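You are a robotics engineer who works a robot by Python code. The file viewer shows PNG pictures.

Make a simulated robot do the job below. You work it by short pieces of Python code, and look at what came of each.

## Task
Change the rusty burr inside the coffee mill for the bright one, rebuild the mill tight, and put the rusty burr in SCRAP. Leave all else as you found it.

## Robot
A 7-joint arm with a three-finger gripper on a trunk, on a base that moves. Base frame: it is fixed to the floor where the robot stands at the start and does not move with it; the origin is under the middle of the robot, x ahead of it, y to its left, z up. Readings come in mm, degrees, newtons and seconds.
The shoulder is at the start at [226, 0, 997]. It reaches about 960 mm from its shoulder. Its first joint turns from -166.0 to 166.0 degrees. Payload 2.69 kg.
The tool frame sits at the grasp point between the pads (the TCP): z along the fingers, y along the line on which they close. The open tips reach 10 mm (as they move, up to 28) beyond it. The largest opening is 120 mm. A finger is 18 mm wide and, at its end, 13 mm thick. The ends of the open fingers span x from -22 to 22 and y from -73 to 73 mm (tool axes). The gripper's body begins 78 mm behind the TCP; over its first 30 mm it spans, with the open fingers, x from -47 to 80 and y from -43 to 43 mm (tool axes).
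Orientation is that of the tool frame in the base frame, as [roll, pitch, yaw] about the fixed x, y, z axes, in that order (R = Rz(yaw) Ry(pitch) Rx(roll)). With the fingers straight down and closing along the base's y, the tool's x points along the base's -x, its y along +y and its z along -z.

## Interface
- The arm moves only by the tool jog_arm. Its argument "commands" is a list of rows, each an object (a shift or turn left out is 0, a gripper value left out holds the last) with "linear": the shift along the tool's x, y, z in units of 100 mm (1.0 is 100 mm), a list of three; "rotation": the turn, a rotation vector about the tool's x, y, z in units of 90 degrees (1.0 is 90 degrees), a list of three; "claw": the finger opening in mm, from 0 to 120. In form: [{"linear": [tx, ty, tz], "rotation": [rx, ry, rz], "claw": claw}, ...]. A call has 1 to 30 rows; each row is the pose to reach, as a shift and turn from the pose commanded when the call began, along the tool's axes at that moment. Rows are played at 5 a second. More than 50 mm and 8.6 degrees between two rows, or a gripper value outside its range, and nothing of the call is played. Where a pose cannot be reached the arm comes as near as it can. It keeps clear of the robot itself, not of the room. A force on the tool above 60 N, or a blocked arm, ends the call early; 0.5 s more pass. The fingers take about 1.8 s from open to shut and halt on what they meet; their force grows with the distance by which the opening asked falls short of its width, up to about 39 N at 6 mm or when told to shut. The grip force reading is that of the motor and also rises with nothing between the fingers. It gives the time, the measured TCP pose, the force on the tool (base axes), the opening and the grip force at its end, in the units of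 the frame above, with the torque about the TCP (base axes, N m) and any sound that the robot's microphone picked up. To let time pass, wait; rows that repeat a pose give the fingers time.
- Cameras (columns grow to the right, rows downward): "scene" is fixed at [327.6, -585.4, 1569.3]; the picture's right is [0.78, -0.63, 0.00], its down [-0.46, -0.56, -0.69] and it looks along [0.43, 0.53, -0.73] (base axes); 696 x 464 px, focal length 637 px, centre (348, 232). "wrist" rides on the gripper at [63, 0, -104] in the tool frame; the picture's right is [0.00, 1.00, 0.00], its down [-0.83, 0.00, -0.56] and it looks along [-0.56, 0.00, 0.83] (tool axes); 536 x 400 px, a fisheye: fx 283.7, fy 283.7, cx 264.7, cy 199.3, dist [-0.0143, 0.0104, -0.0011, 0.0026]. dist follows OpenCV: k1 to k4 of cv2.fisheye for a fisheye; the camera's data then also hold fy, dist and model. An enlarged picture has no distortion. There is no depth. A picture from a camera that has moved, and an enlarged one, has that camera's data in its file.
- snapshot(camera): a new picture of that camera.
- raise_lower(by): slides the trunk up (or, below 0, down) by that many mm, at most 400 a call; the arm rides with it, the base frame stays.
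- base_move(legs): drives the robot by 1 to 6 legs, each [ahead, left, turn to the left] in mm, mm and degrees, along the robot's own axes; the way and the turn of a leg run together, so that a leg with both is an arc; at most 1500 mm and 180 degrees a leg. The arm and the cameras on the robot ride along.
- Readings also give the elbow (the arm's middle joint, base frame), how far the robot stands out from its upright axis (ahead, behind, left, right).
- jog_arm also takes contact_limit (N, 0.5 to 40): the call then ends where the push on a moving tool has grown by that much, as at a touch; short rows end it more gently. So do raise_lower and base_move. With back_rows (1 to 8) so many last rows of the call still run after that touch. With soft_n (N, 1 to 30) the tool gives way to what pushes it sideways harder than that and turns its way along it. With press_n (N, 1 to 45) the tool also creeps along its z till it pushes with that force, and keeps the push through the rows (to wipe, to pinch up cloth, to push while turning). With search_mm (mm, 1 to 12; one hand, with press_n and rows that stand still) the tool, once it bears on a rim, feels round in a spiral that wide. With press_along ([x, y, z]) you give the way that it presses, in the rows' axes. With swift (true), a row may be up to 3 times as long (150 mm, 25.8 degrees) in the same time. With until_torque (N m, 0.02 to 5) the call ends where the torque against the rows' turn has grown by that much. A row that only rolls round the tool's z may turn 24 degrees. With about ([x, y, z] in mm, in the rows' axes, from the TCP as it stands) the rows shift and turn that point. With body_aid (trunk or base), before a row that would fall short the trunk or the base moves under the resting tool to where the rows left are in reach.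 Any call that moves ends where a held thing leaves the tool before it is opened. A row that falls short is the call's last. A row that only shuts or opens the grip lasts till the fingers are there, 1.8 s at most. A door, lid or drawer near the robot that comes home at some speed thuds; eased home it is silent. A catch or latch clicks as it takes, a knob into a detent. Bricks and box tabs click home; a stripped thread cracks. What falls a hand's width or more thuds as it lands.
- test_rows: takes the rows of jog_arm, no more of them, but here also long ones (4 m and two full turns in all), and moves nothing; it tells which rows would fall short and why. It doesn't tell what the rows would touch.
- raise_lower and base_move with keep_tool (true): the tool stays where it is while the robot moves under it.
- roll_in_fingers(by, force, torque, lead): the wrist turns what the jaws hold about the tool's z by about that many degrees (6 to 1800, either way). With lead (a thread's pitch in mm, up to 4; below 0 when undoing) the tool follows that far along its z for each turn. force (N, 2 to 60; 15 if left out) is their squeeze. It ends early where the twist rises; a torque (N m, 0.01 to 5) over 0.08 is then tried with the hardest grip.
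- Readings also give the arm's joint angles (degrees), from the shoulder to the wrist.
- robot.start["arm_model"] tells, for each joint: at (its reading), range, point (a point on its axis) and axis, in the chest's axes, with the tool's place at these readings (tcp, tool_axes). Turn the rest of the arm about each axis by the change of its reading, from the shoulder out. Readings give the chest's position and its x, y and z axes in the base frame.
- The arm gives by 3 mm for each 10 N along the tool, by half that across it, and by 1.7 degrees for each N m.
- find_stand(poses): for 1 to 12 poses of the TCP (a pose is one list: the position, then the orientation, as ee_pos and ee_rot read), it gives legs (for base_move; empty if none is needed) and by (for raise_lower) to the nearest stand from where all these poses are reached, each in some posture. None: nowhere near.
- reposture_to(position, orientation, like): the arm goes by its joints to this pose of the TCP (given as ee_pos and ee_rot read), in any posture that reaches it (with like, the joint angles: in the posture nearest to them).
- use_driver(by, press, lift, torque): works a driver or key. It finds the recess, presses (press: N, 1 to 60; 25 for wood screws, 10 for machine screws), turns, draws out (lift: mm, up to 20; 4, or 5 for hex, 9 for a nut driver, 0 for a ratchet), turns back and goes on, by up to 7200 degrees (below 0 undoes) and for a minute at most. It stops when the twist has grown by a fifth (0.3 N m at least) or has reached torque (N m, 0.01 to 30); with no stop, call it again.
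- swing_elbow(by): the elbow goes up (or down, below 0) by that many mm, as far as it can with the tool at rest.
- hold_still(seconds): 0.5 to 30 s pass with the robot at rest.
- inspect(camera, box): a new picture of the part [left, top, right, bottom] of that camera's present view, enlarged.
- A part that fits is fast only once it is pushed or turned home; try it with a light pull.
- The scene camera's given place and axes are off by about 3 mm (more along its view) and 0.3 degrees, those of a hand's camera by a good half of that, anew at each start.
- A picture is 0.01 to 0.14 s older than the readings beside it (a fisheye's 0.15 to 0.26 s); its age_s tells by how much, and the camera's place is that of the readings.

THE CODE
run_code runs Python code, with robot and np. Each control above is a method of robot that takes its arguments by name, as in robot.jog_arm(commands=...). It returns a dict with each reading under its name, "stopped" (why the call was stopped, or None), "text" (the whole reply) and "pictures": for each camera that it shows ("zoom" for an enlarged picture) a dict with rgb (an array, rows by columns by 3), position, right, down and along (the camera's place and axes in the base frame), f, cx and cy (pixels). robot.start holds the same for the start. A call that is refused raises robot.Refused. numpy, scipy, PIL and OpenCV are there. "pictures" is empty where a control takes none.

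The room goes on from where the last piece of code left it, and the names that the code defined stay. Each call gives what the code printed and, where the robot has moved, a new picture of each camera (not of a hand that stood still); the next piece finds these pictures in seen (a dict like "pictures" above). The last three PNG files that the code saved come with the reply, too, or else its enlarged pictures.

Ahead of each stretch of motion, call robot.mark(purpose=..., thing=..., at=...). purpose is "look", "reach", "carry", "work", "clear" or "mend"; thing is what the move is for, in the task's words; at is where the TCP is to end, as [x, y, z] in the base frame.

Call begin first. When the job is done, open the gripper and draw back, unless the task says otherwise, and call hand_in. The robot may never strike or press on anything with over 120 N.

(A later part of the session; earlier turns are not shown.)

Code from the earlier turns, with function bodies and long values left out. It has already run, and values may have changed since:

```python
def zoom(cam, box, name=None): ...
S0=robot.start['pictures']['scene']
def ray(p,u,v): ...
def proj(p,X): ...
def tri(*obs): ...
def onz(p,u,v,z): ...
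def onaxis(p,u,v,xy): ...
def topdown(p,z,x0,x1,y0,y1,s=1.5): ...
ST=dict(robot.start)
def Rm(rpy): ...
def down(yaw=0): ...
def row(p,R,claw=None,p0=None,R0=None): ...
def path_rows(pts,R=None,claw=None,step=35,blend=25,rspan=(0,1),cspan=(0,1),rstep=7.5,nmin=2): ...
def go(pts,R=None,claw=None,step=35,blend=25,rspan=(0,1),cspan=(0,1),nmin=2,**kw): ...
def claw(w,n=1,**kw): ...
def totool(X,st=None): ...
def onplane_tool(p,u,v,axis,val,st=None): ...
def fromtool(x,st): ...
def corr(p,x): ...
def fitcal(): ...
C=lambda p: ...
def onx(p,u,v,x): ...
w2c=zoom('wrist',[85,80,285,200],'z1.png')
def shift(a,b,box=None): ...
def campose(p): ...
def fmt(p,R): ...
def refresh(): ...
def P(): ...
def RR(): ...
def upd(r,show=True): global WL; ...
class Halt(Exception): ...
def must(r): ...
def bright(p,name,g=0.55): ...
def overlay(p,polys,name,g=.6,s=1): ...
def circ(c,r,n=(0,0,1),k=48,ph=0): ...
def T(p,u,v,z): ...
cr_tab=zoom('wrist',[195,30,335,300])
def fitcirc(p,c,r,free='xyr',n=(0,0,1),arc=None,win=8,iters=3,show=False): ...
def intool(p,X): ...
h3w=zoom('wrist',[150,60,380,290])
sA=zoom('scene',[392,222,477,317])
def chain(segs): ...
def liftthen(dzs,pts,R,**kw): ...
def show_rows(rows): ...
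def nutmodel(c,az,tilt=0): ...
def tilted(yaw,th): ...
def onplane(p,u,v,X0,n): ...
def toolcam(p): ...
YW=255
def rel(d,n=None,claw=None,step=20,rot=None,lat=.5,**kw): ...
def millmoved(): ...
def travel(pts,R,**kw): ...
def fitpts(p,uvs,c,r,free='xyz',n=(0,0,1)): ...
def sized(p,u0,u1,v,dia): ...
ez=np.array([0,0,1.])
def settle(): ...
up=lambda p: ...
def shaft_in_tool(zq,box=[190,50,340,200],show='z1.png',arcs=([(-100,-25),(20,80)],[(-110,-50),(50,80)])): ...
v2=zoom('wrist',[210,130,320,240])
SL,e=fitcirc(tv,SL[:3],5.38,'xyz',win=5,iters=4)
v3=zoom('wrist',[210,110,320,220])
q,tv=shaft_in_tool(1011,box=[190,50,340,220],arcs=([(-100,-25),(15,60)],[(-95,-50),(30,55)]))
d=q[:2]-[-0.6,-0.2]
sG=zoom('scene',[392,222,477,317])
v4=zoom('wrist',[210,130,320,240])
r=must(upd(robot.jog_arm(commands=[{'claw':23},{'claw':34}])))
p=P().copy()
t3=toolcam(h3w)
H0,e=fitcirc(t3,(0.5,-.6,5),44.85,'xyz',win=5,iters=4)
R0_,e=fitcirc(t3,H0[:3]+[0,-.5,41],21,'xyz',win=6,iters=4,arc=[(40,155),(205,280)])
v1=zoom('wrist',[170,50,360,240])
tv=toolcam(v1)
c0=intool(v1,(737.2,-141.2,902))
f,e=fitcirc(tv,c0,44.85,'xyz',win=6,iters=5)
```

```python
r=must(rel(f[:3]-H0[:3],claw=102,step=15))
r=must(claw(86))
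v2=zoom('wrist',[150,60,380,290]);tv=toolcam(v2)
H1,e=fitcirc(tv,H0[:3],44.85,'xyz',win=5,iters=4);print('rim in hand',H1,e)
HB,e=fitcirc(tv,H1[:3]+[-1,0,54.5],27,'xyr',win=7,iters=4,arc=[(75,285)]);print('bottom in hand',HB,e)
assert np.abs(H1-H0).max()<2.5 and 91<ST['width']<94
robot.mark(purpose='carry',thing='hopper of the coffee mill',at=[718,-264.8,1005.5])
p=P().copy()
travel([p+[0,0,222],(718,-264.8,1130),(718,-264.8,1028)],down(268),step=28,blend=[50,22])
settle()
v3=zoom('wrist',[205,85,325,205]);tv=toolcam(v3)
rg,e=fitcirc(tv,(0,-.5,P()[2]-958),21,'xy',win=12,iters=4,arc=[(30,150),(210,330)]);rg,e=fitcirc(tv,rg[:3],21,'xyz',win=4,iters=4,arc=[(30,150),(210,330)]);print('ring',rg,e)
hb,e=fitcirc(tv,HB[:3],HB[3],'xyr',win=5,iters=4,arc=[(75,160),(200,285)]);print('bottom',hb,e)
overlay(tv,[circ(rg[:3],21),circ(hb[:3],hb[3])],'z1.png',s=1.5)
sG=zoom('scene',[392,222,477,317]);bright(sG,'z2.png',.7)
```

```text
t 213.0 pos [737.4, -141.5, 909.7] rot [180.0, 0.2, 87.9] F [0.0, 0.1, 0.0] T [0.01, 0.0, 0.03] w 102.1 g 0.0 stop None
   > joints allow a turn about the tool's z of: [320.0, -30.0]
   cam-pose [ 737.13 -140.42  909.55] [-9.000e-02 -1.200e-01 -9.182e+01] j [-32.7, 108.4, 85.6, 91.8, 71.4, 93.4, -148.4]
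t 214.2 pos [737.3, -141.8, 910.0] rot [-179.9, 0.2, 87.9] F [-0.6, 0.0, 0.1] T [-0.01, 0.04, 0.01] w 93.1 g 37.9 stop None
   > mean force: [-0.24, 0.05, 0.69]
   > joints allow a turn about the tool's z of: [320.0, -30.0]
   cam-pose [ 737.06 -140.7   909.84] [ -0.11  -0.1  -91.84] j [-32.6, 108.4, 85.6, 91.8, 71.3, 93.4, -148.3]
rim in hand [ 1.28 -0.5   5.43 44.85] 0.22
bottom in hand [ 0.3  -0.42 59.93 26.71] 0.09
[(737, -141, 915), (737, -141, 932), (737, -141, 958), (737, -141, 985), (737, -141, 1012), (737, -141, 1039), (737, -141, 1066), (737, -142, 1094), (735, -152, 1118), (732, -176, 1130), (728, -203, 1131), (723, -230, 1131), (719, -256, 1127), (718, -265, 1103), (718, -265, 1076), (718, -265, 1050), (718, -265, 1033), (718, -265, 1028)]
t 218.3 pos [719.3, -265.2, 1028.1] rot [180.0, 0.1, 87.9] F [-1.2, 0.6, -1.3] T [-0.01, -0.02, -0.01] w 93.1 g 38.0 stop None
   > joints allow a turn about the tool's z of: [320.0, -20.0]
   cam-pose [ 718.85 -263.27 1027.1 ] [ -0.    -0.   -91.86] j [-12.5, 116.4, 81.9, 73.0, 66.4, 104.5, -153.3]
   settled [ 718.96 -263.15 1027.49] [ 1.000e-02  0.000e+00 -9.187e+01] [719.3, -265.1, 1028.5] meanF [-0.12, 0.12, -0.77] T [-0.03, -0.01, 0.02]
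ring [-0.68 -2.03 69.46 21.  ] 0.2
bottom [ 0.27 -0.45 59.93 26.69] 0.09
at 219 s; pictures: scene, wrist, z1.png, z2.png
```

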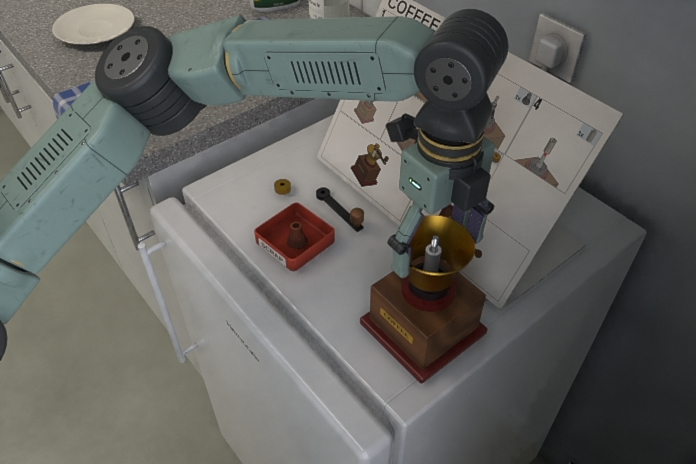

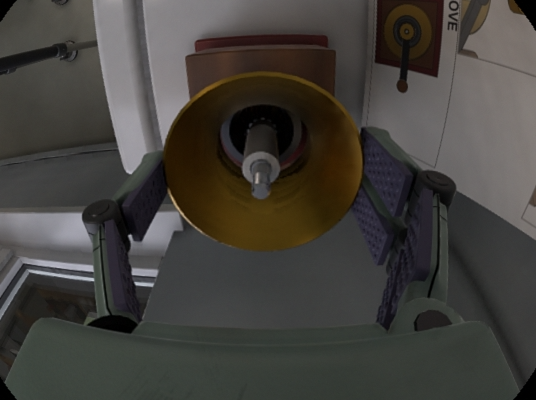

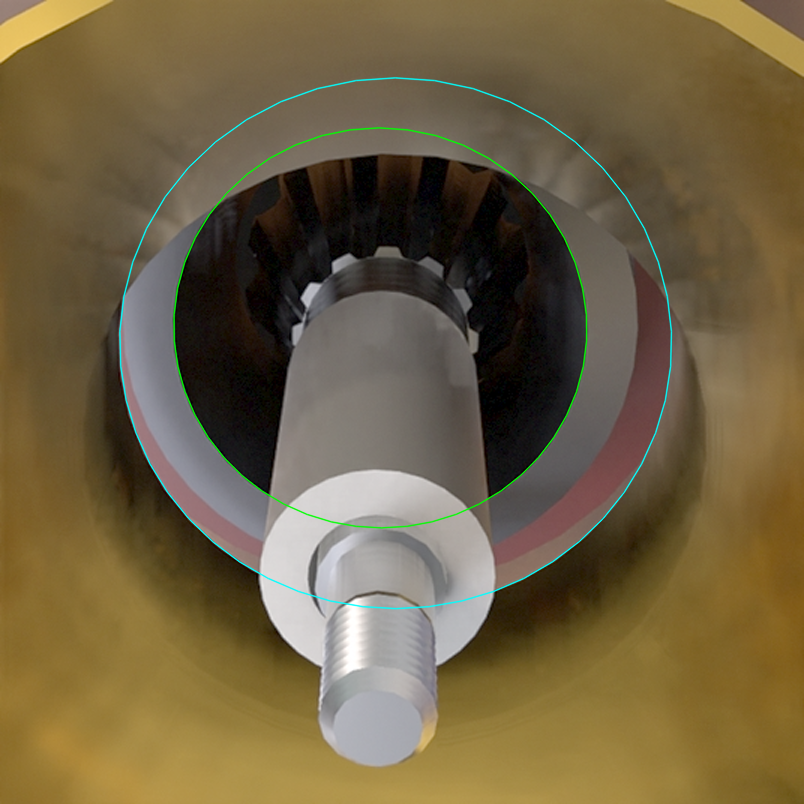

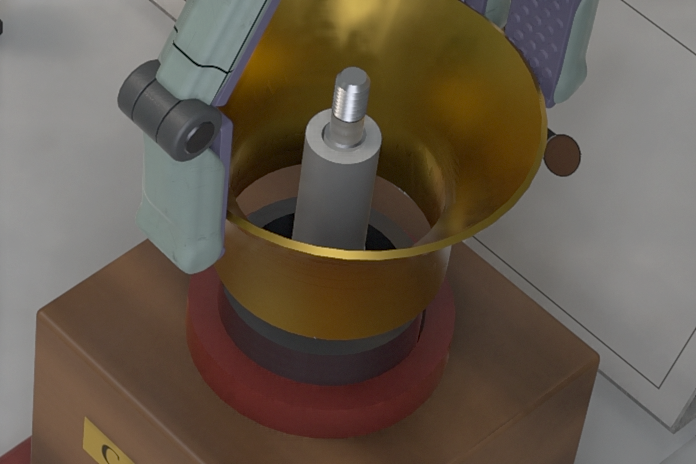

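```python
r=rel([-1.0,-1.55,25],step=3.2,lat=.2,contact_limit=6)
v4=zoom('wrist',[150,60,380,290]);tv=toolcam(v4)
H2,e=fitcirc(tv,H1[:3],44.85,'xyz',win=5,iters=4);print('rim',H2,e)
R2,e=fitcirc(tv,(0,-.4,P()[2]-958),21,'xyz',win=6,iters=4,arc=[(40,155),(205,300)]);print('ring',R2,e,'rim above ring now',R2[2]-H2[2],'before',R0_[2]-H0[2])
overlay(tv,[circ(R2[:3],21)],'z1.png')
sG=zoom('scene',[392,222,477,317]);bright(sG,'z2.png',.7);bright(sA,'z3.png',.7)
```

```text
t 221.7 pos [716.8, -266.0, 1006.9] rot [180.0, 0.1, 87.9] F [0.0, -0.7, 1.0] T [-0.03, 0.0, 0.0] w 93.1 g 37.9 stop stopped in row 11: the force on the tool changed by as much as was asked; the commanded pose now lies on the row's line, as far along as the tool got
   > joints allow a turn about the tool's z of: [330.0, -20.0]
   > stopped in row 11: the force on the tool changed by as much as was asked; the commanded pose now lies on the row's line, as far along as the tool got
   cam-pose [ 716.79 -265.74 1007.57] [ 7.000e-02  1.200e-01 -9.196e+01] j [-13.4, 115.1, 82.6, 76.0, 66.9, 102.4, -154.7]
rim [ 1.31 -0.48  5.4  44.85] 0.26
ring [ 0.45  0.06 49.02 21.  ] 0.06 rim above ring now 43.620000000000005 before 43.27
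at 222 s; pictures: scene, wrist, z1.png, z2.png, z3.png
```

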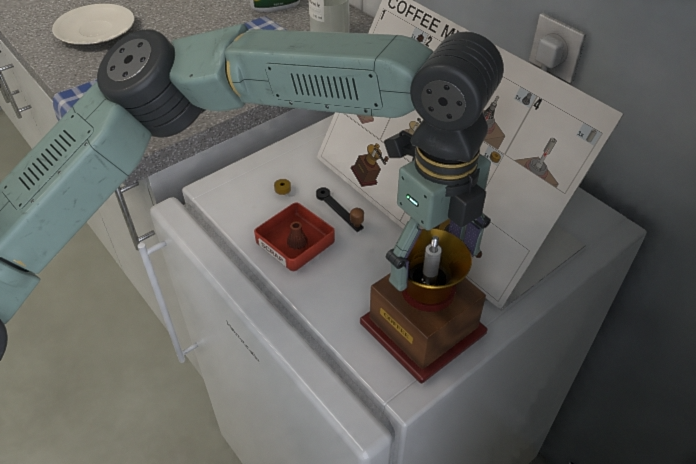

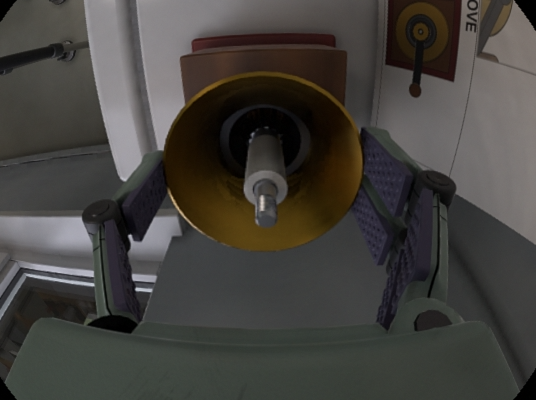

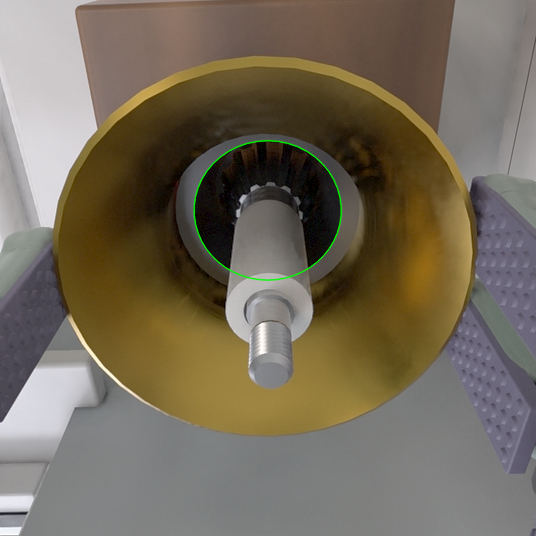

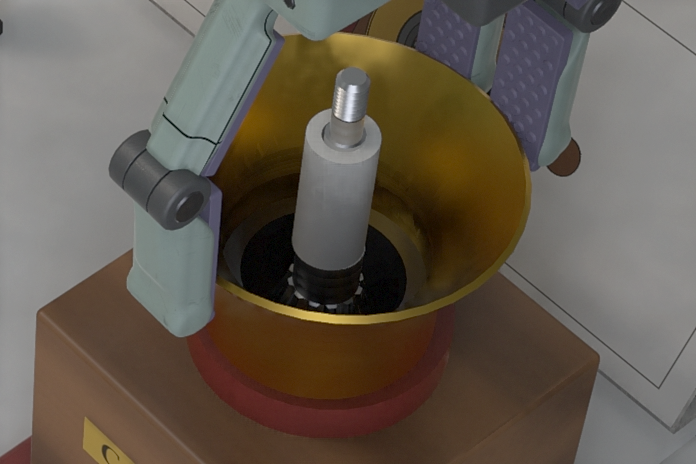

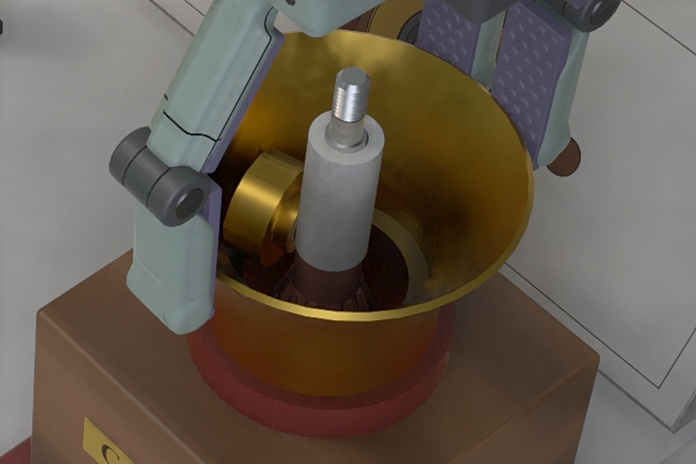

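```python
hub=onz(cr_tab,265,129,859);e2=onz(cr_tab,266,400,855.5);dv=(e2-hub)[:2];dv/=np.linalg.norm(dv)
yawc=np.degrees(np.arctan2(dv[1],dv[0]))+360;G=hub[:2]+40*dv;print(hub,G,yawc)
robot.mark(purpose='reach',thing='crank of the coffee mill',at=[*G.round(1),878])
r=must(claw(108))
p=P().copy()
travel([p+[0,0,75],(*G,1070),(*G,905)],down(yawc),claw=26,step=36,blend=[22,110],cspan=(.24,1))
settle()
v1=zoom('wrist',[195,30,335,260]);tv=toolcam(v1)
c0=intool(v1,hub);print(c0)
f,e=fitcirc(tv,c0,12,'xy',win=14,iters=4,arc=[(70,140),(220,290)]);print(f,e)
f,e=fitcirc(tv,f[:3],4.35,'xy',win=5,iters=4,arc=[(-90,90)]);print(f,e)
overlay(tv,[circ(f[:3],12),circ(f[:3],4.35),np.array([f[:3]+[-12,7,3.5],f[:3]+[-80,7,3.5],f[:3]+[-80,-7,3.5],f[:3]+[-12,-7,3.5]])],'z1.png',s=1.5)
```

```text
[773.7  29.5 859. ] [772.31034114 -10.47585331] 268.0090596656891
t 222.4 pos [716.8, -266.0, 1006.8] rot [180.0, 0.1, 87.9] F [0.3, 0.1, 0.6] T [0.02, 0.01, -0.02] w 107.5 g 0.0 stop None
   > mean force: [0.09, -0.26, 0.06]
   > joints allow a turn about the tool's z of: [330.0, -20.0]
   cam-pose [ 716.77 -265.64 1007.46] [ 6.000e-02  1.300e-01 -9.196e+01] j [-13.4, 115.1, 82.6, 76.0, 66.9, 102.4, -154.7]
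[(717, -266, 1014), (717, -266, 1034), (717, -265, 1066), (722, -240, 1081), (729, -207, 1079), (737, -175, 1078), (744, -142, 1076), (751, -109, 1074), (758, -77, 1068), (764, -48, 1053), (769, -26, 1028), (771, -14, 997), (772, -11, 964), (772, -10, 932), (772, -10, 912), (772, -10, 905)]
t 226.1 pos [773.5, -11.1, 906.0] rot [179.7, -0.2, 87.5] F [1.4, 0.4, 0.1] T [0.01, 0.01, -0.01] w 26.0 g 0.1 stop None
   > joints allow a turn about the tool's z of: [300.0, -40.0]
   cam-pose [772.57 -10.84 905.37] [  0.19  -0.   -92.14] j [-44.4, 103.9, 82.7, 88.3, 76.5, 97.4, -133.3]
   settled [772.67 -10.76 905.28] [ 1.900e-01 -1.000e-02 -9.215e+01] [773.6, -10.9, 905.9] meanF [0.12, 0.12, 0.59] T [-0.01, -0.02, 0.02]
[40.18 -0.58 46.35]
[39.18 -1.68 46.35 12.  ] 0.22
[39.   -1.65 46.35  4.35] 0.16
at 227 s; pictures: scene, wrist, z1.png
```

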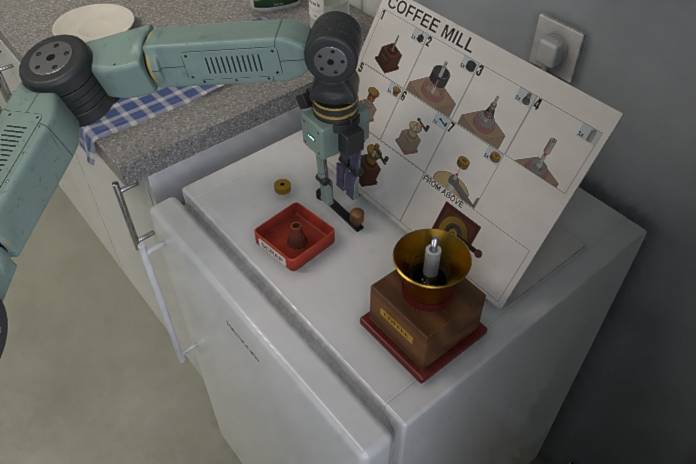

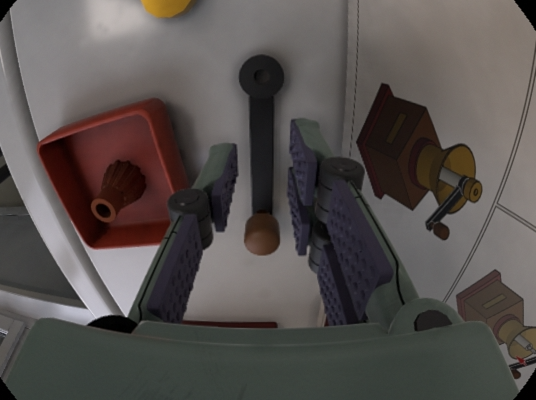

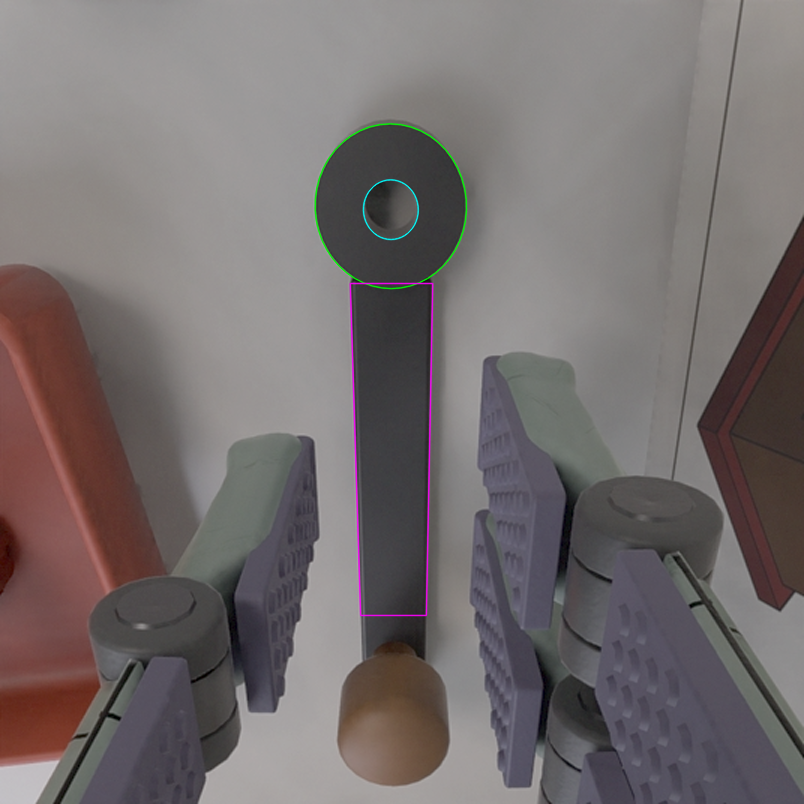

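```python
r=must(rel([-0.8,-1.0,21],claw=20,step=12))
r=rel([0,0,12],step=2.2,contact_limit=3)
r=must(upd(robot.jog_arm(commands=[{'linear':[0,0,.008],'claw':5}])))
v2=zoom('wrist',[195,30,335,300]);bright(v2,'z1.png',.7)
robot.mark(purpose='carry',thing='crank of the coffee mill',at=[718.4,-305,1036])
r=must(rel([0,0,-14],step=5))
v3=zoom('wrist',[195,30,335,300]);bright(v3,'z2.png',.7)
u,v=proj(C(S0),[772,-25,870])[0]
b=zoom('scene',[u-60,v-45,u+60,v+35]);bright(b,'z3.png',.7)
```

```text
t 227.4 pos [772.4, -13.2, 882.9] rot [179.8, -0.2, 87.5] F [-0.2, 0.0, 0.1] T [-0.03, 0.0, -0.05] w 19.9 g 0.1 stop None
   > joints allow a turn about the tool's z of: [300.0, -40.0]
   cam-pose [772.48 -11.13 882.54] [ 3.500e-01  3.000e-02 -9.217e+01] j [-44.7, 102.4, 84.3, 89.8, 77.9, 95.6, -133.9]
t 229.2 pos [772.5, -13.0, 877.7] rot [179.8, -0.2, 87.5] F [-0.2, -1.4, 0.5] T [-0.04, 0.02, 0.0] w 19.9 g 0.3 stop stopped in row 6: the force on the tool changed by as much as was asked; the commanded pose now lies on the row's line, as far along as the tool got
   > joints allow a turn about the tool's z of: [300.0, -40.0]
   > stopped in row 6: the force on the tool changed by as much as was asked; the commanded pose now lies on the row's line, as far along as the tool got
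   cam-pose [772.75 -11.77 878.12] [ 2.500e-01  1.000e-02 -9.212e+01] j [-44.7, 102.1, 84.6, 90.0, 78.2, 95.2, -134.0]
t 229.9 pos [772.6, -13.0, 877.6] rot [179.7, -0.2, 87.5] F [-0.3, -0.7, 2.2] T [0.0, 0.04, -0.02] w 14.0 g 35.6 stop None
   > joints allow a turn about the tool's z of: [300.0, -40.0]
   cam-pose [772.79 -11.69 877.93] [ 2.500e-01 -1.000e-02 -9.212e+01] j [-44.7, 102.0, 84.7, 90.0, 78.2, 95.1, -134.0]
t 231.1 pos [773.5, -12.5, 891.6] rot [179.8, -0.2, 87.5] F [-0.6, -0.5, 0.1] T [0.04, 0.03, -0.01] w 14.0 g 35.5 stop None
   > joints allow a turn about the tool's z of: [300.0, -40.0]
   cam-pose [774.59 -11.17 891.02] [ 2.800e-01 -3.000e-02 -9.215e+01] j [-44.4, 103.1, 83.8, 89.1, 77.2, 96.2, -133.6]
at 231 s; pictures: scene, wrist, z1.png, z2.png, z3.png
```

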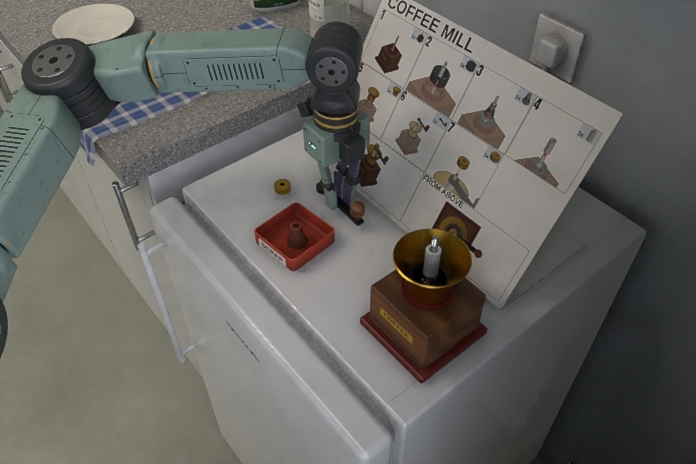

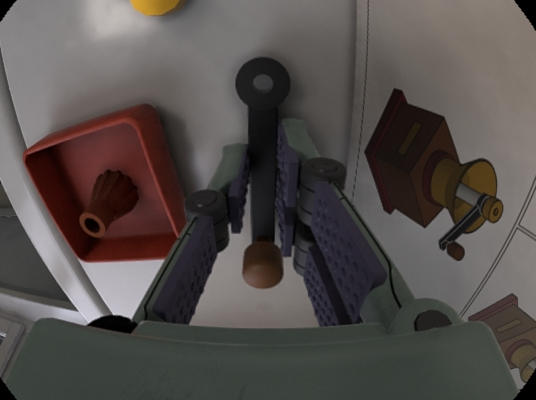

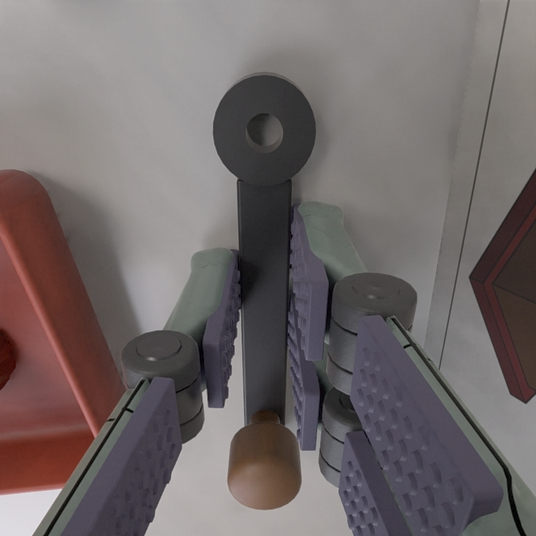

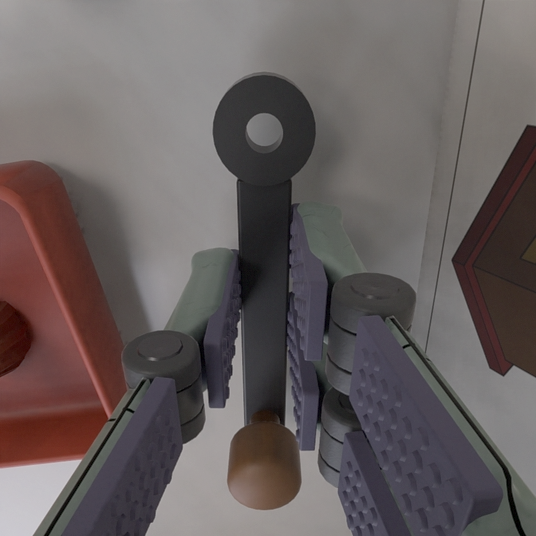

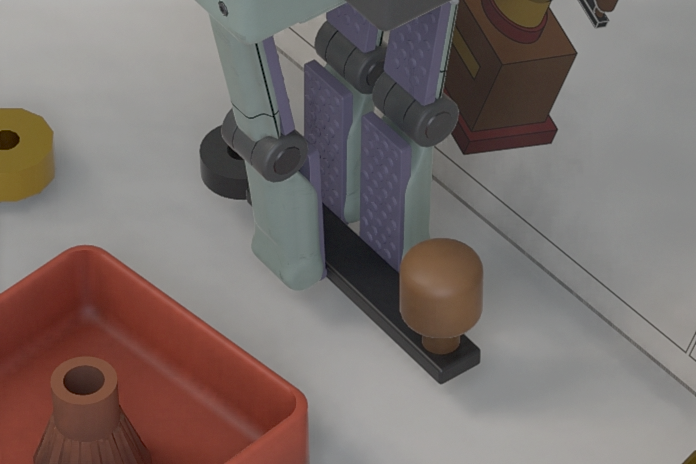

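```python
a=onz(w2c,430,289,1016);b_=onz(w2c,185,289,1016);print('first heading',np.degrees(np.arctan2(*(b_-a)[1::-1]))+360)
Rc=down(271);g=np.array([717.9,-264.8,1030.5+9])-Rc.apply([40,-.7,26.5])
p=P().copy()
travel([p+[0,0,205],(g[0],g[1],1098),g],Rc,step=26,blend=[110,22],rspan=(.2,.8))
settle()
def hubshot(name='z1.png'):
    v=zoom('wrist',[225,35,305,115]);tv=toolcam(v)
    h,e=fitcirc(tv,(40,-.7,18.5),12,'xy',win=14,iters=4,arc=[(60,140),(220,300)])
    h,e=fitcirc(tv,h[:3],12,'xyz',win=4,iters=4,arc=[(-140,140)]);print('hub',h,e)
    overlay(tv,[circ(h[:3],12),circ(h[:3],4.35)],name,s=1.6);return h,tv
h,tv=hubshot()
sG=zoom('scene',[402,202,482,272]);bright(sG,'z2.png',.7)
vr=zoom('wrist',[180,0,350,150]);tr=toolcam(vr)
rm,e=fitcirc(tr,intool(vr,(717.9,-264.8,1001)),44.85,'xyz',win=8,iters=5,arc=[(50,140),(220,310)]);print('rim',rm,e)
overlay(tr,[circ(rm[:3],44.85)],'z3.png')
```

```text
first heading 270.58892266089595
[(774, -12, 896), (774, -12, 911), (774, -12, 935), (774, -12, 960), (774, -12, 985), (774, -13, 1009), (773, -18, 1034), (771, -29, 1056), (768, -45, 1075), (764, -66, 1087), (760, -89, 1094), (755, -114, 1097), (751, -138, 1097), (746, -163, 1097), (741, -187, 1097), (737, -212, 1097), (732, -236, 1098), (728, -261, 1098), (723, -285, 1098), (720, -303, 1086), (719, -305, 1071), (719, -305, 1066)]
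t 236.0 pos [716.8, -305.4, 1066.4] rot [179.9, 0.2, 90.7] F [0.3, 0.1, -1.4] T [0.01, -0.03, 0.01] w 14.0 g 36.2 stop None
   > joints allow a turn about the tool's z of: [330.0, -20.0]
   cam-pose [ 716.33 -302.38 1065.64] [ -0.1   -0.24 -88.94] j [-3.6, 119.8, 84.4, 61.8, 65.2, 107.7, -154.4]
   settled [ 716.39 -302.43 1065.61] [ -0.09  -0.2  -88.95] [716.9, -305.5, 1066.3] meanF [-0.14, 0.16, -0.5] T [0.02, 0.0, -0.01]
hub [40.28 -0.73 19.62 12.  ] 0.22
rim [40.57 -0.28 59.9  44.85] 0.14
at 236 s; pictures: scene, wrist, z1.png, z2.png, z3.png
```

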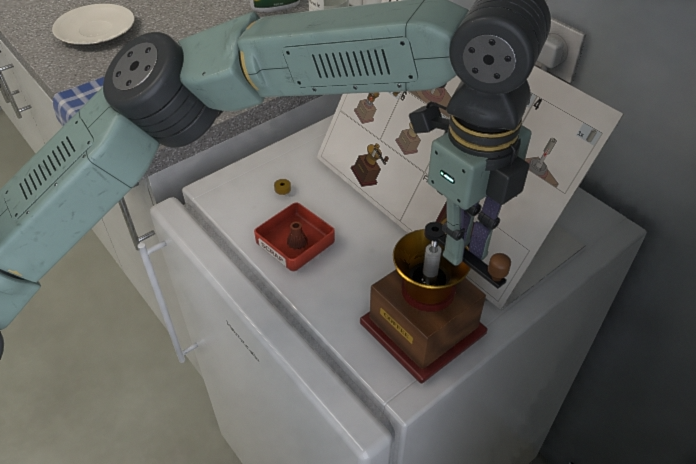

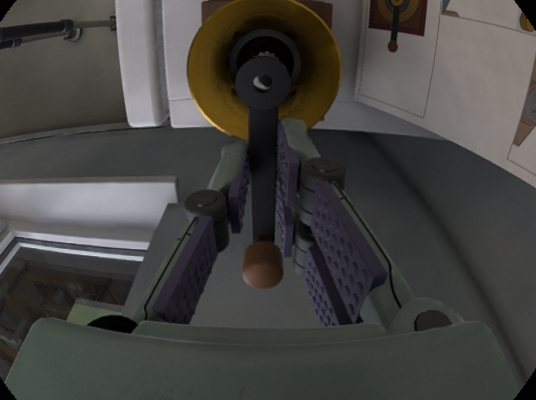

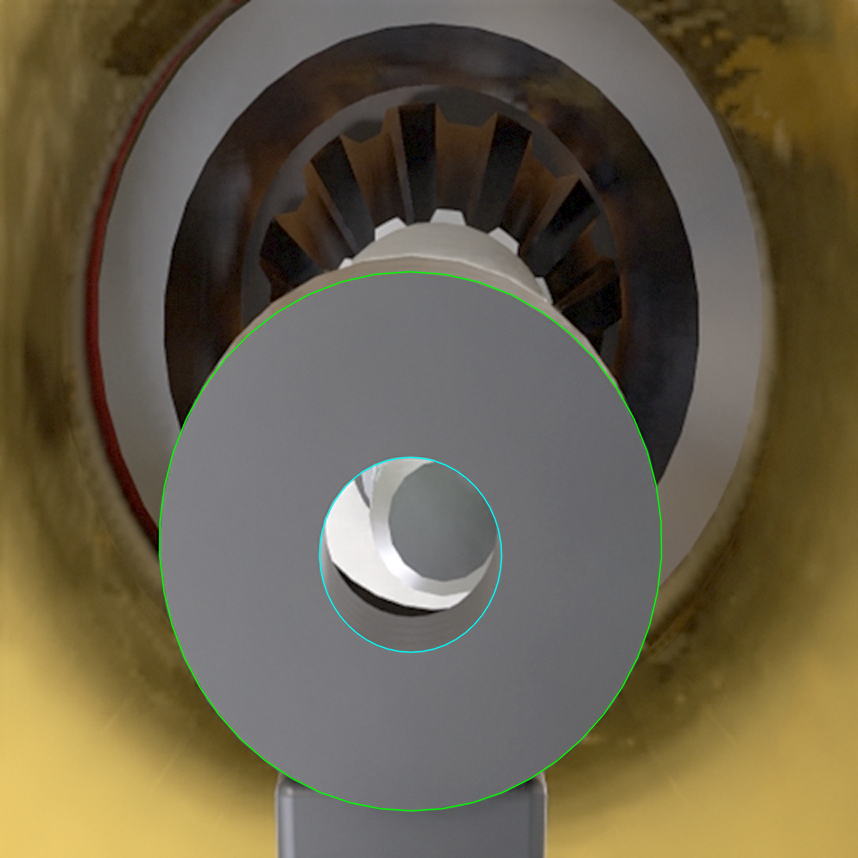

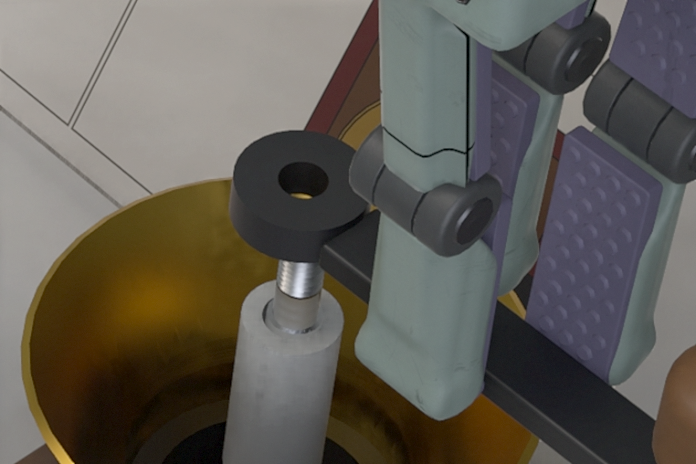

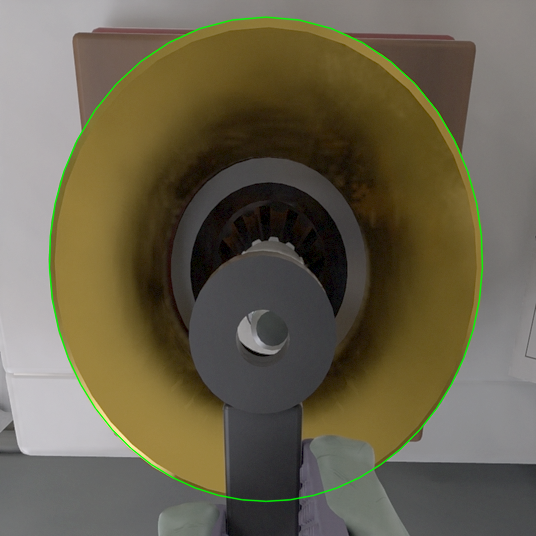

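```python
zt_=P()[2]-1030.5
tp=fitpts(tv,np.array([(388,515),(445,581),(405,562),(404,476),(484,563)])/1.6,(40,1,zt_),3,'xy')
tp,e=fitcirc(tv,tp[:3],3,'xy',win=4,arc=[(130,330)]);print('tip',tp,e)
d=tp[:2]-h[:2];print(d)
r=must(rel([d[0],d[1],4],step=3,contact_limit=3))
settle()
h,tv=hubshot()
tp,e=fitcirc(tv,(h[0],h[1],P()[2]-1030.5),3,'xy',win=7,iters=5);print('tip',tp,e)
overlay(tv,[circ(h[:3],12),circ(h[:3],4.35),circ(tp[:3],3)],'z1.png',s=1.6)
d=tp[:2]-h[:2];print(d)
if e<.5 and np.linalg.norm(d)<1.2:
    r=rel([d[0],d[1],27],step=3.2,lat=.08,contact_limit=4)
    h,tv=hubshot('z3.png')
sG=zoom('scene',[392,202,522,312]);bright(sG,'z2.png',.7)
```

```text
tip [39.18  1.01 35.28  3.  ] 0.22
[-1.1   1.74]
t 237.2 pos [719.0, -306.2, 1062.1] rot [179.9, 0.2, 90.7] F [0.4, 0.1, 0.1] T [0.02, 0.02, 0.02] w 14.0 g 36.1 stop None
   > joints allow a turn about the tool's z of: [330.0, -20.0]
   cam-pose [ 719.48 -306.56 1063.49] [ -0.15  -0.26 -88.95] j [-3.3, 119.5, 84.8, 61.6, 65.5, 107.5, -154.3]
   settled [ 719.47 -306.5  1063.51] [ -0.18  -0.26 -88.94] [719.0, -306.0, 1062.1] meanF [-0.08, 0.15, -1.03] T [0.01, 0.01, 0.0]
hub [40.88 -0.68 18.22 12.  ] 0.96
tip [40.57 -1.12 32.66  3.  ] 0.15
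[-0.31 -0.44]
t 239.8 pos [718.0, -305.8, 1047.7] rot [179.9, 0.2, 90.7] F [-0.4, 1.1, 0.6] T [0.06, -0.05, -0.02] w 14.0 g 36.5 stop stopped in row 8: the force on the tool changed by as much as was asked; the commanded pose now lies on the row's line, as far along as the tool got
   > joints allow a turn about the tool's z of: [330.0, -20.0]
   > stopped in row 8: the force on the tool changed by as much as was asked; the commanded pose now lies on the row's line, as far along as the tool got
   cam-pose [ 718.1  -304.17 1047.33] [ -0.1   -0.23 -89.05] j [-4.5, 118.5, 84.9, 64.3, 65.6, 105.9, -155.3]
hub [40.28 -0.68 19.41 12.  ] 0.26
at 240 s; pictures: scene, wrist, z1.png, z3.png, z2.png
```

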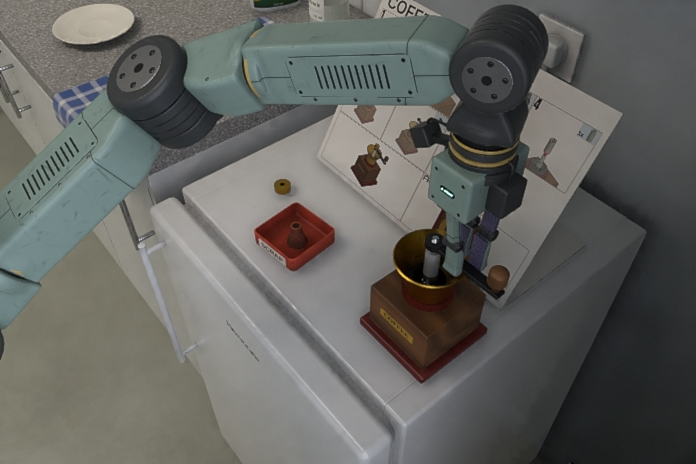

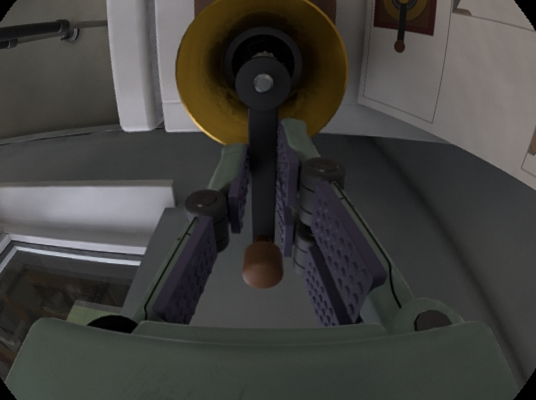

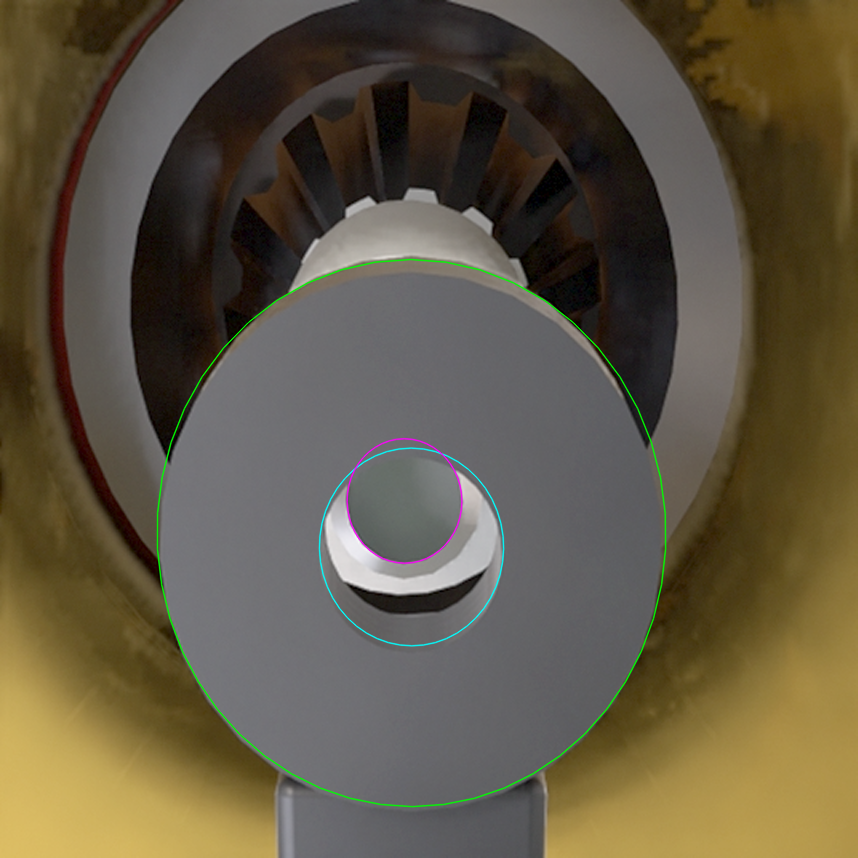

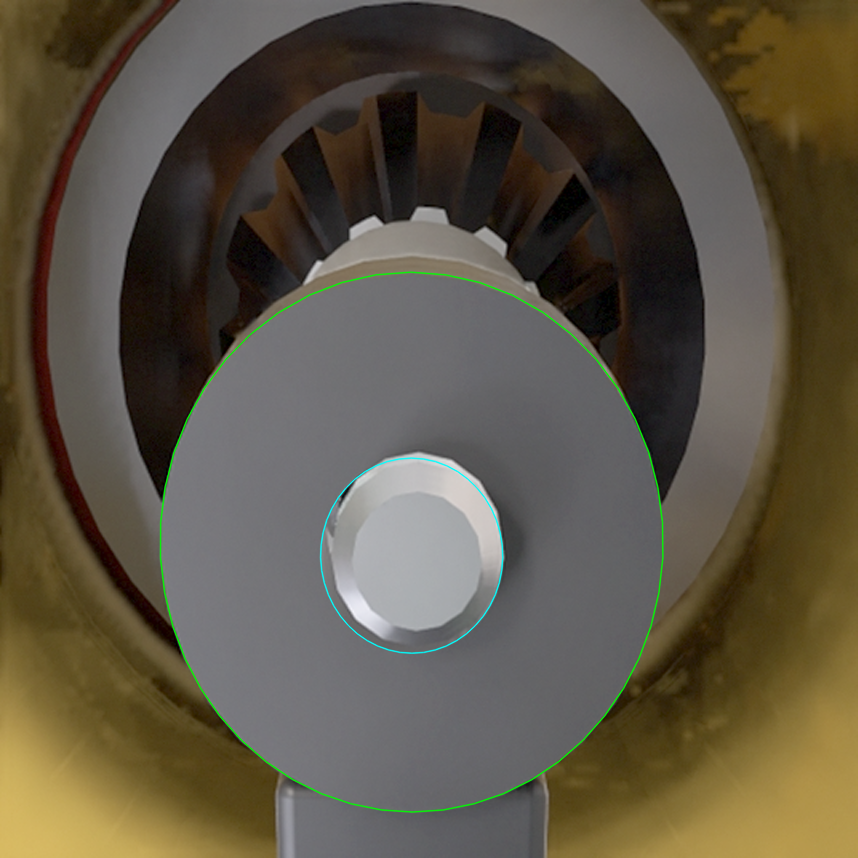

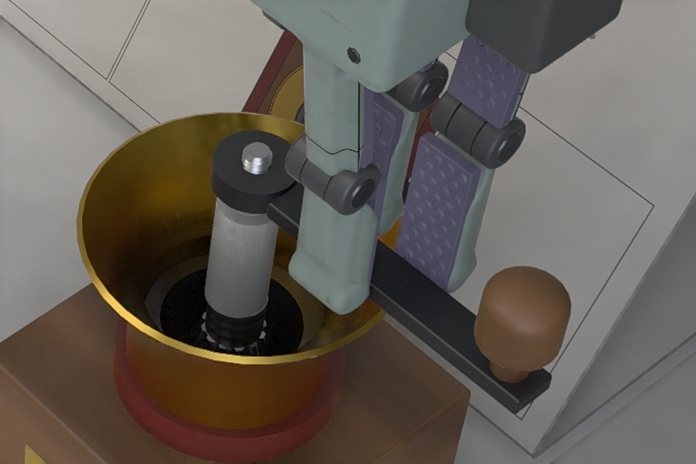

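```python
tp,e=fitcirc(tv,onplane(tv,418/1.6,561/1.6,[0,0,16.9],ez),3,'xy',win=4,iters=5);print('tip',tp,e)
d=tp[:2]-h[:2];print(d)
robot.mark(purpose='work',thing='crank of the coffee mill',at=[718.4,-305,1037.5])
r=upd(robot.jog_arm(commands=[{'linear':[1.3*d[0]/100,1.3*d[1]/100,z/100]} for z in (-.3,.5,1.5,3,5,7,9,11,13)],contact_limit=6))
h,tv=hubshot('z3.png')
sG=zoom('scene',[392,202,522,312]);bright(sG,'z2.png',.7)
```

```text
tip [40.54 -0.41 16.9   3.  ] 0.23
[0.26 0.27]
t 241.5 pos [717.9, -305.7, 1047.4] rot [179.8, -0.1, 90.6] F [1.1, 0.7, 0.8] T [0.02, 0.02, -0.02] w 14.0 g 35.8 stop stopped in row 6: the force on the tool changed by as much as was asked; the commanded pose now lies on the row's line, as far along as the tool got
   > joints allow a turn about the tool's z of: [330.0, -20.0]
   > stopped in row 6: the force on the tool changed by as much as was asked; the commanded pose now lies on the row's line, as far along as the tool got
   cam-pose [ 717.58 -305.12 1048.3 ] [ 2.100e-01 -6.000e-02 -8.912e+01] j [-4.4, 118.6, 85.1, 64.4, 65.7, 105.9, -155.3]
hub [40.27 -0.67 19.34 12.  ] 0.27
at 242 s; pictures: scene, wrist, z3.png, z2.png
```

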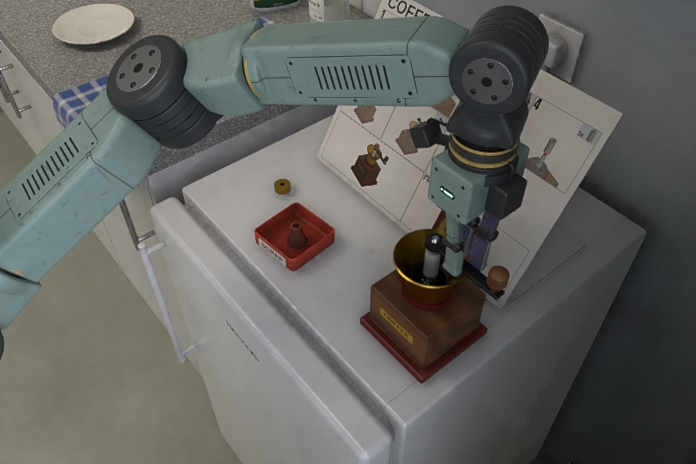

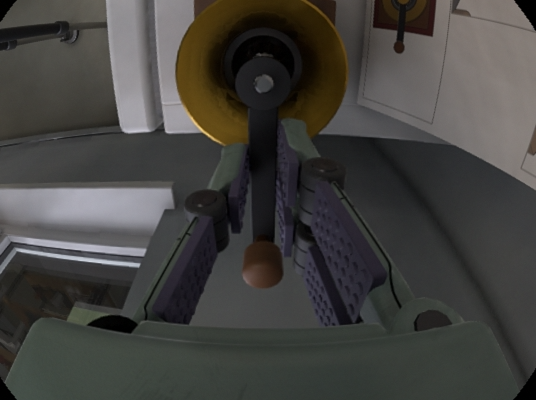

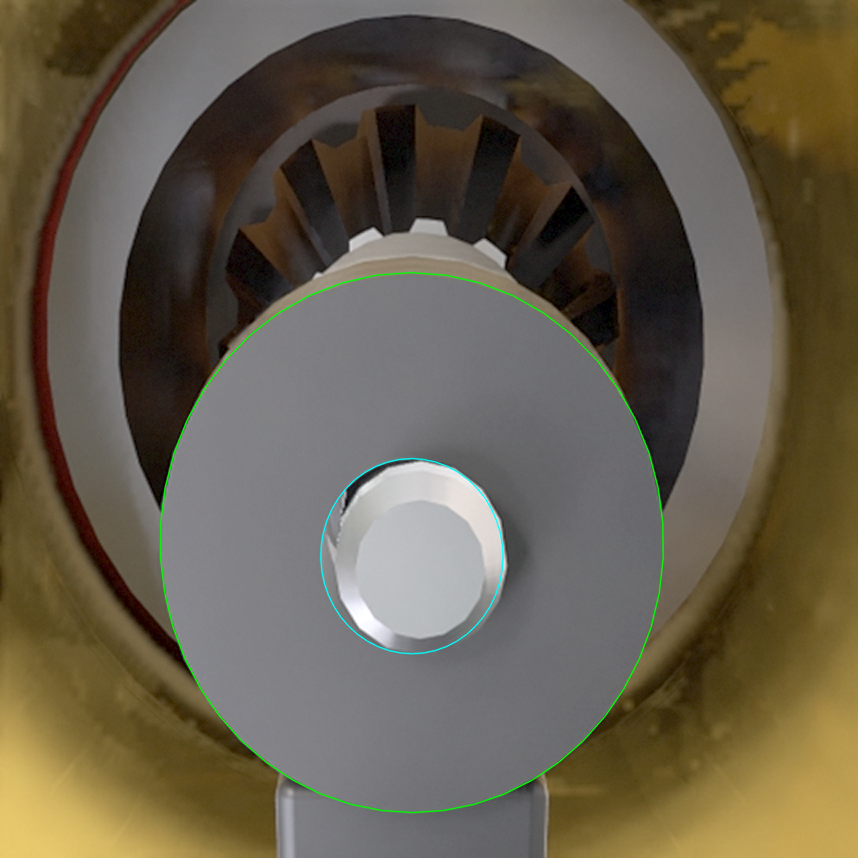

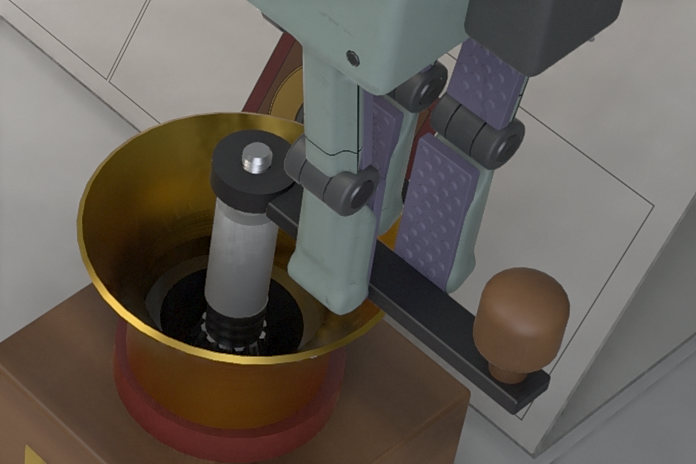

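```python
def hub_off():
    h,tv=hubshot('z3.png')
    tp,e=fitcirc(tv,(h[0],h[1],16.9),3,'xy',win=8,iters=5);d=tp[:2]-np.array([40.27,-.68]);print('tip',tp,e,'off',d.round(2))
    overlay(tv,[circ(h[:3],4.35),circ(tp[:3],3)],'z3.png',s=1.6);return d
r=upd(robot.jog_arm(commands=[{'linear':[-.001,.005,-.006]}]))
settle()
d=hub_off()
if np.linalg.norm(d)<.25:
    r=upd(robot.jog_arm(commands=[{'linear':[0,0,z/100]} for z in (1,2,3.5,5,7,9,11,13)],contact_limit=6))
sG=zoom('scene',[392,202,522,312]);bright(sG,'z2.png',.7)
```

```text
t 242.2 pos [719.9, -306.0, 1048.9] rot [-179.9, 0.2, 90.7] F [0.1, -0.6, 0.8] T [0.02, -0.02, 0.01] w 14.0 g 35.6 stop None
   > joints allow a turn about the tool's z of: [330.0, -20.0]
   cam-pose [ 719.44 -306.18 1048.56] [ -0.28  -0.22 -89.09] j [-4.3, 118.5, 85.0, 63.8, 65.5, 106.0, -155.0]
   settled [ 719.4  -306.12 1048.38] [ -0.27  -0.27 -89.09] [719.9, -306.0, 1048.7] meanF [0.12, 0.53, -0.45] T [0.01, 0.01, 0.02]
hub [40.26 -0.69 19.41 12.  ] 0.26
tip [40.62 -1.01 16.9   3.  ] 0.18 off [ 0.35 -0.33]
at 243 s; pictures: scene, wrist, z3.png, z2.png
```

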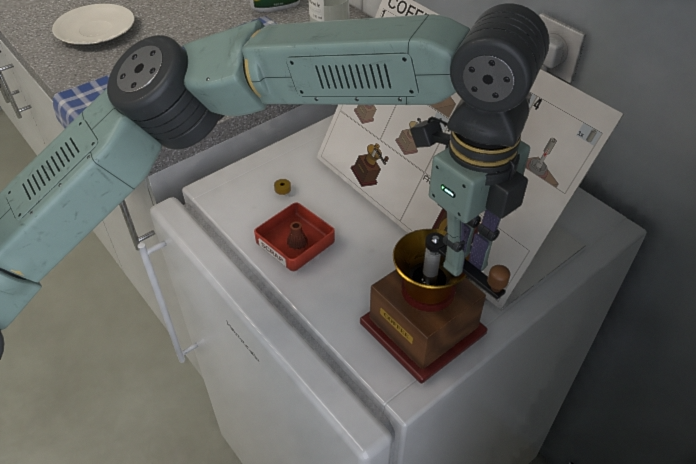

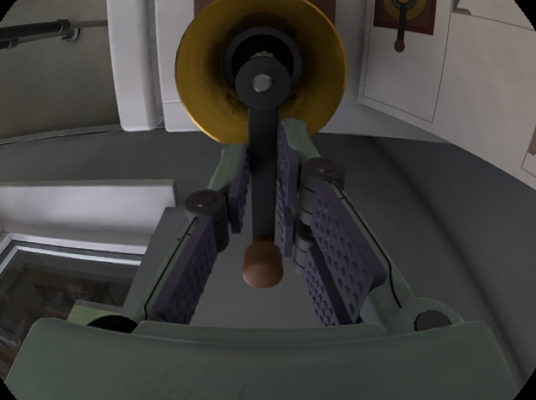

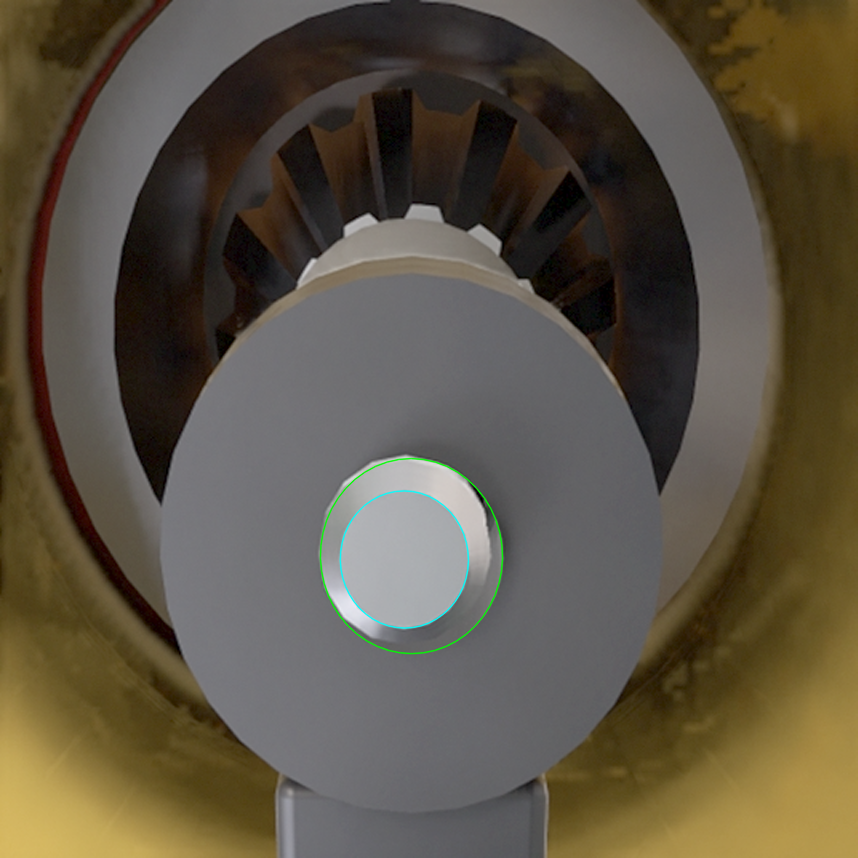

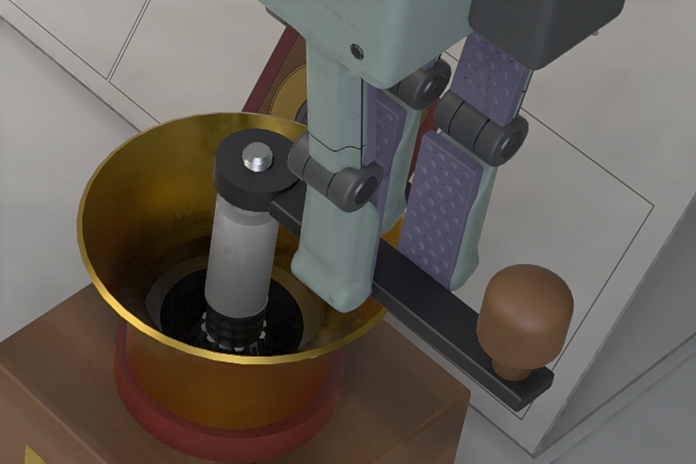

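```python
r=upd(robot.jog_arm(commands=[{}]*2,press_n=4,search_mm=1.5))
h,tv=hubshot('z3.png')
sG=zoom('scene',[392,202,522,312]);bright(sG,'z2.png',.7)
millmoved()
```

```text
t 246.1 pos [719.9, -306.0, 1040.7] rot [-179.8, -0.3, 90.7] F [-0.1, -0.2, 1.9] T [0.1, 0.0, 0.01] w 14.0 g 35.8 stop stopped in row 2: it sank and bears again, or is held from two sides; the commanded pose is now the measured one
   > mean force: [0.15, -0.08, 1.61]
   > joints allow a turn about the tool's z of: [330.0, -20.0]
   > the tool went since the first touch: [0.4, 0.5, -8.2]
   > stopped in row 2: it sank and bears again, or is held from two sides; the commanded pose is now the measured one
   cam-pose [ 719.43 -304.59 1039.96] [  0.09   0.26 -88.88] j [-4.5, 118.1, 85.5, 64.9, 65.8, 105.5, -155.5]
hub [40.2  -0.69 19.48 12.  ] 0.23
mill shift px (6 px = 1 mm) (array([-0.  ,  0.03], dtype=float32), 0.999)
at 246 s; pictures: scene, wrist, z3.png, z2.png
```

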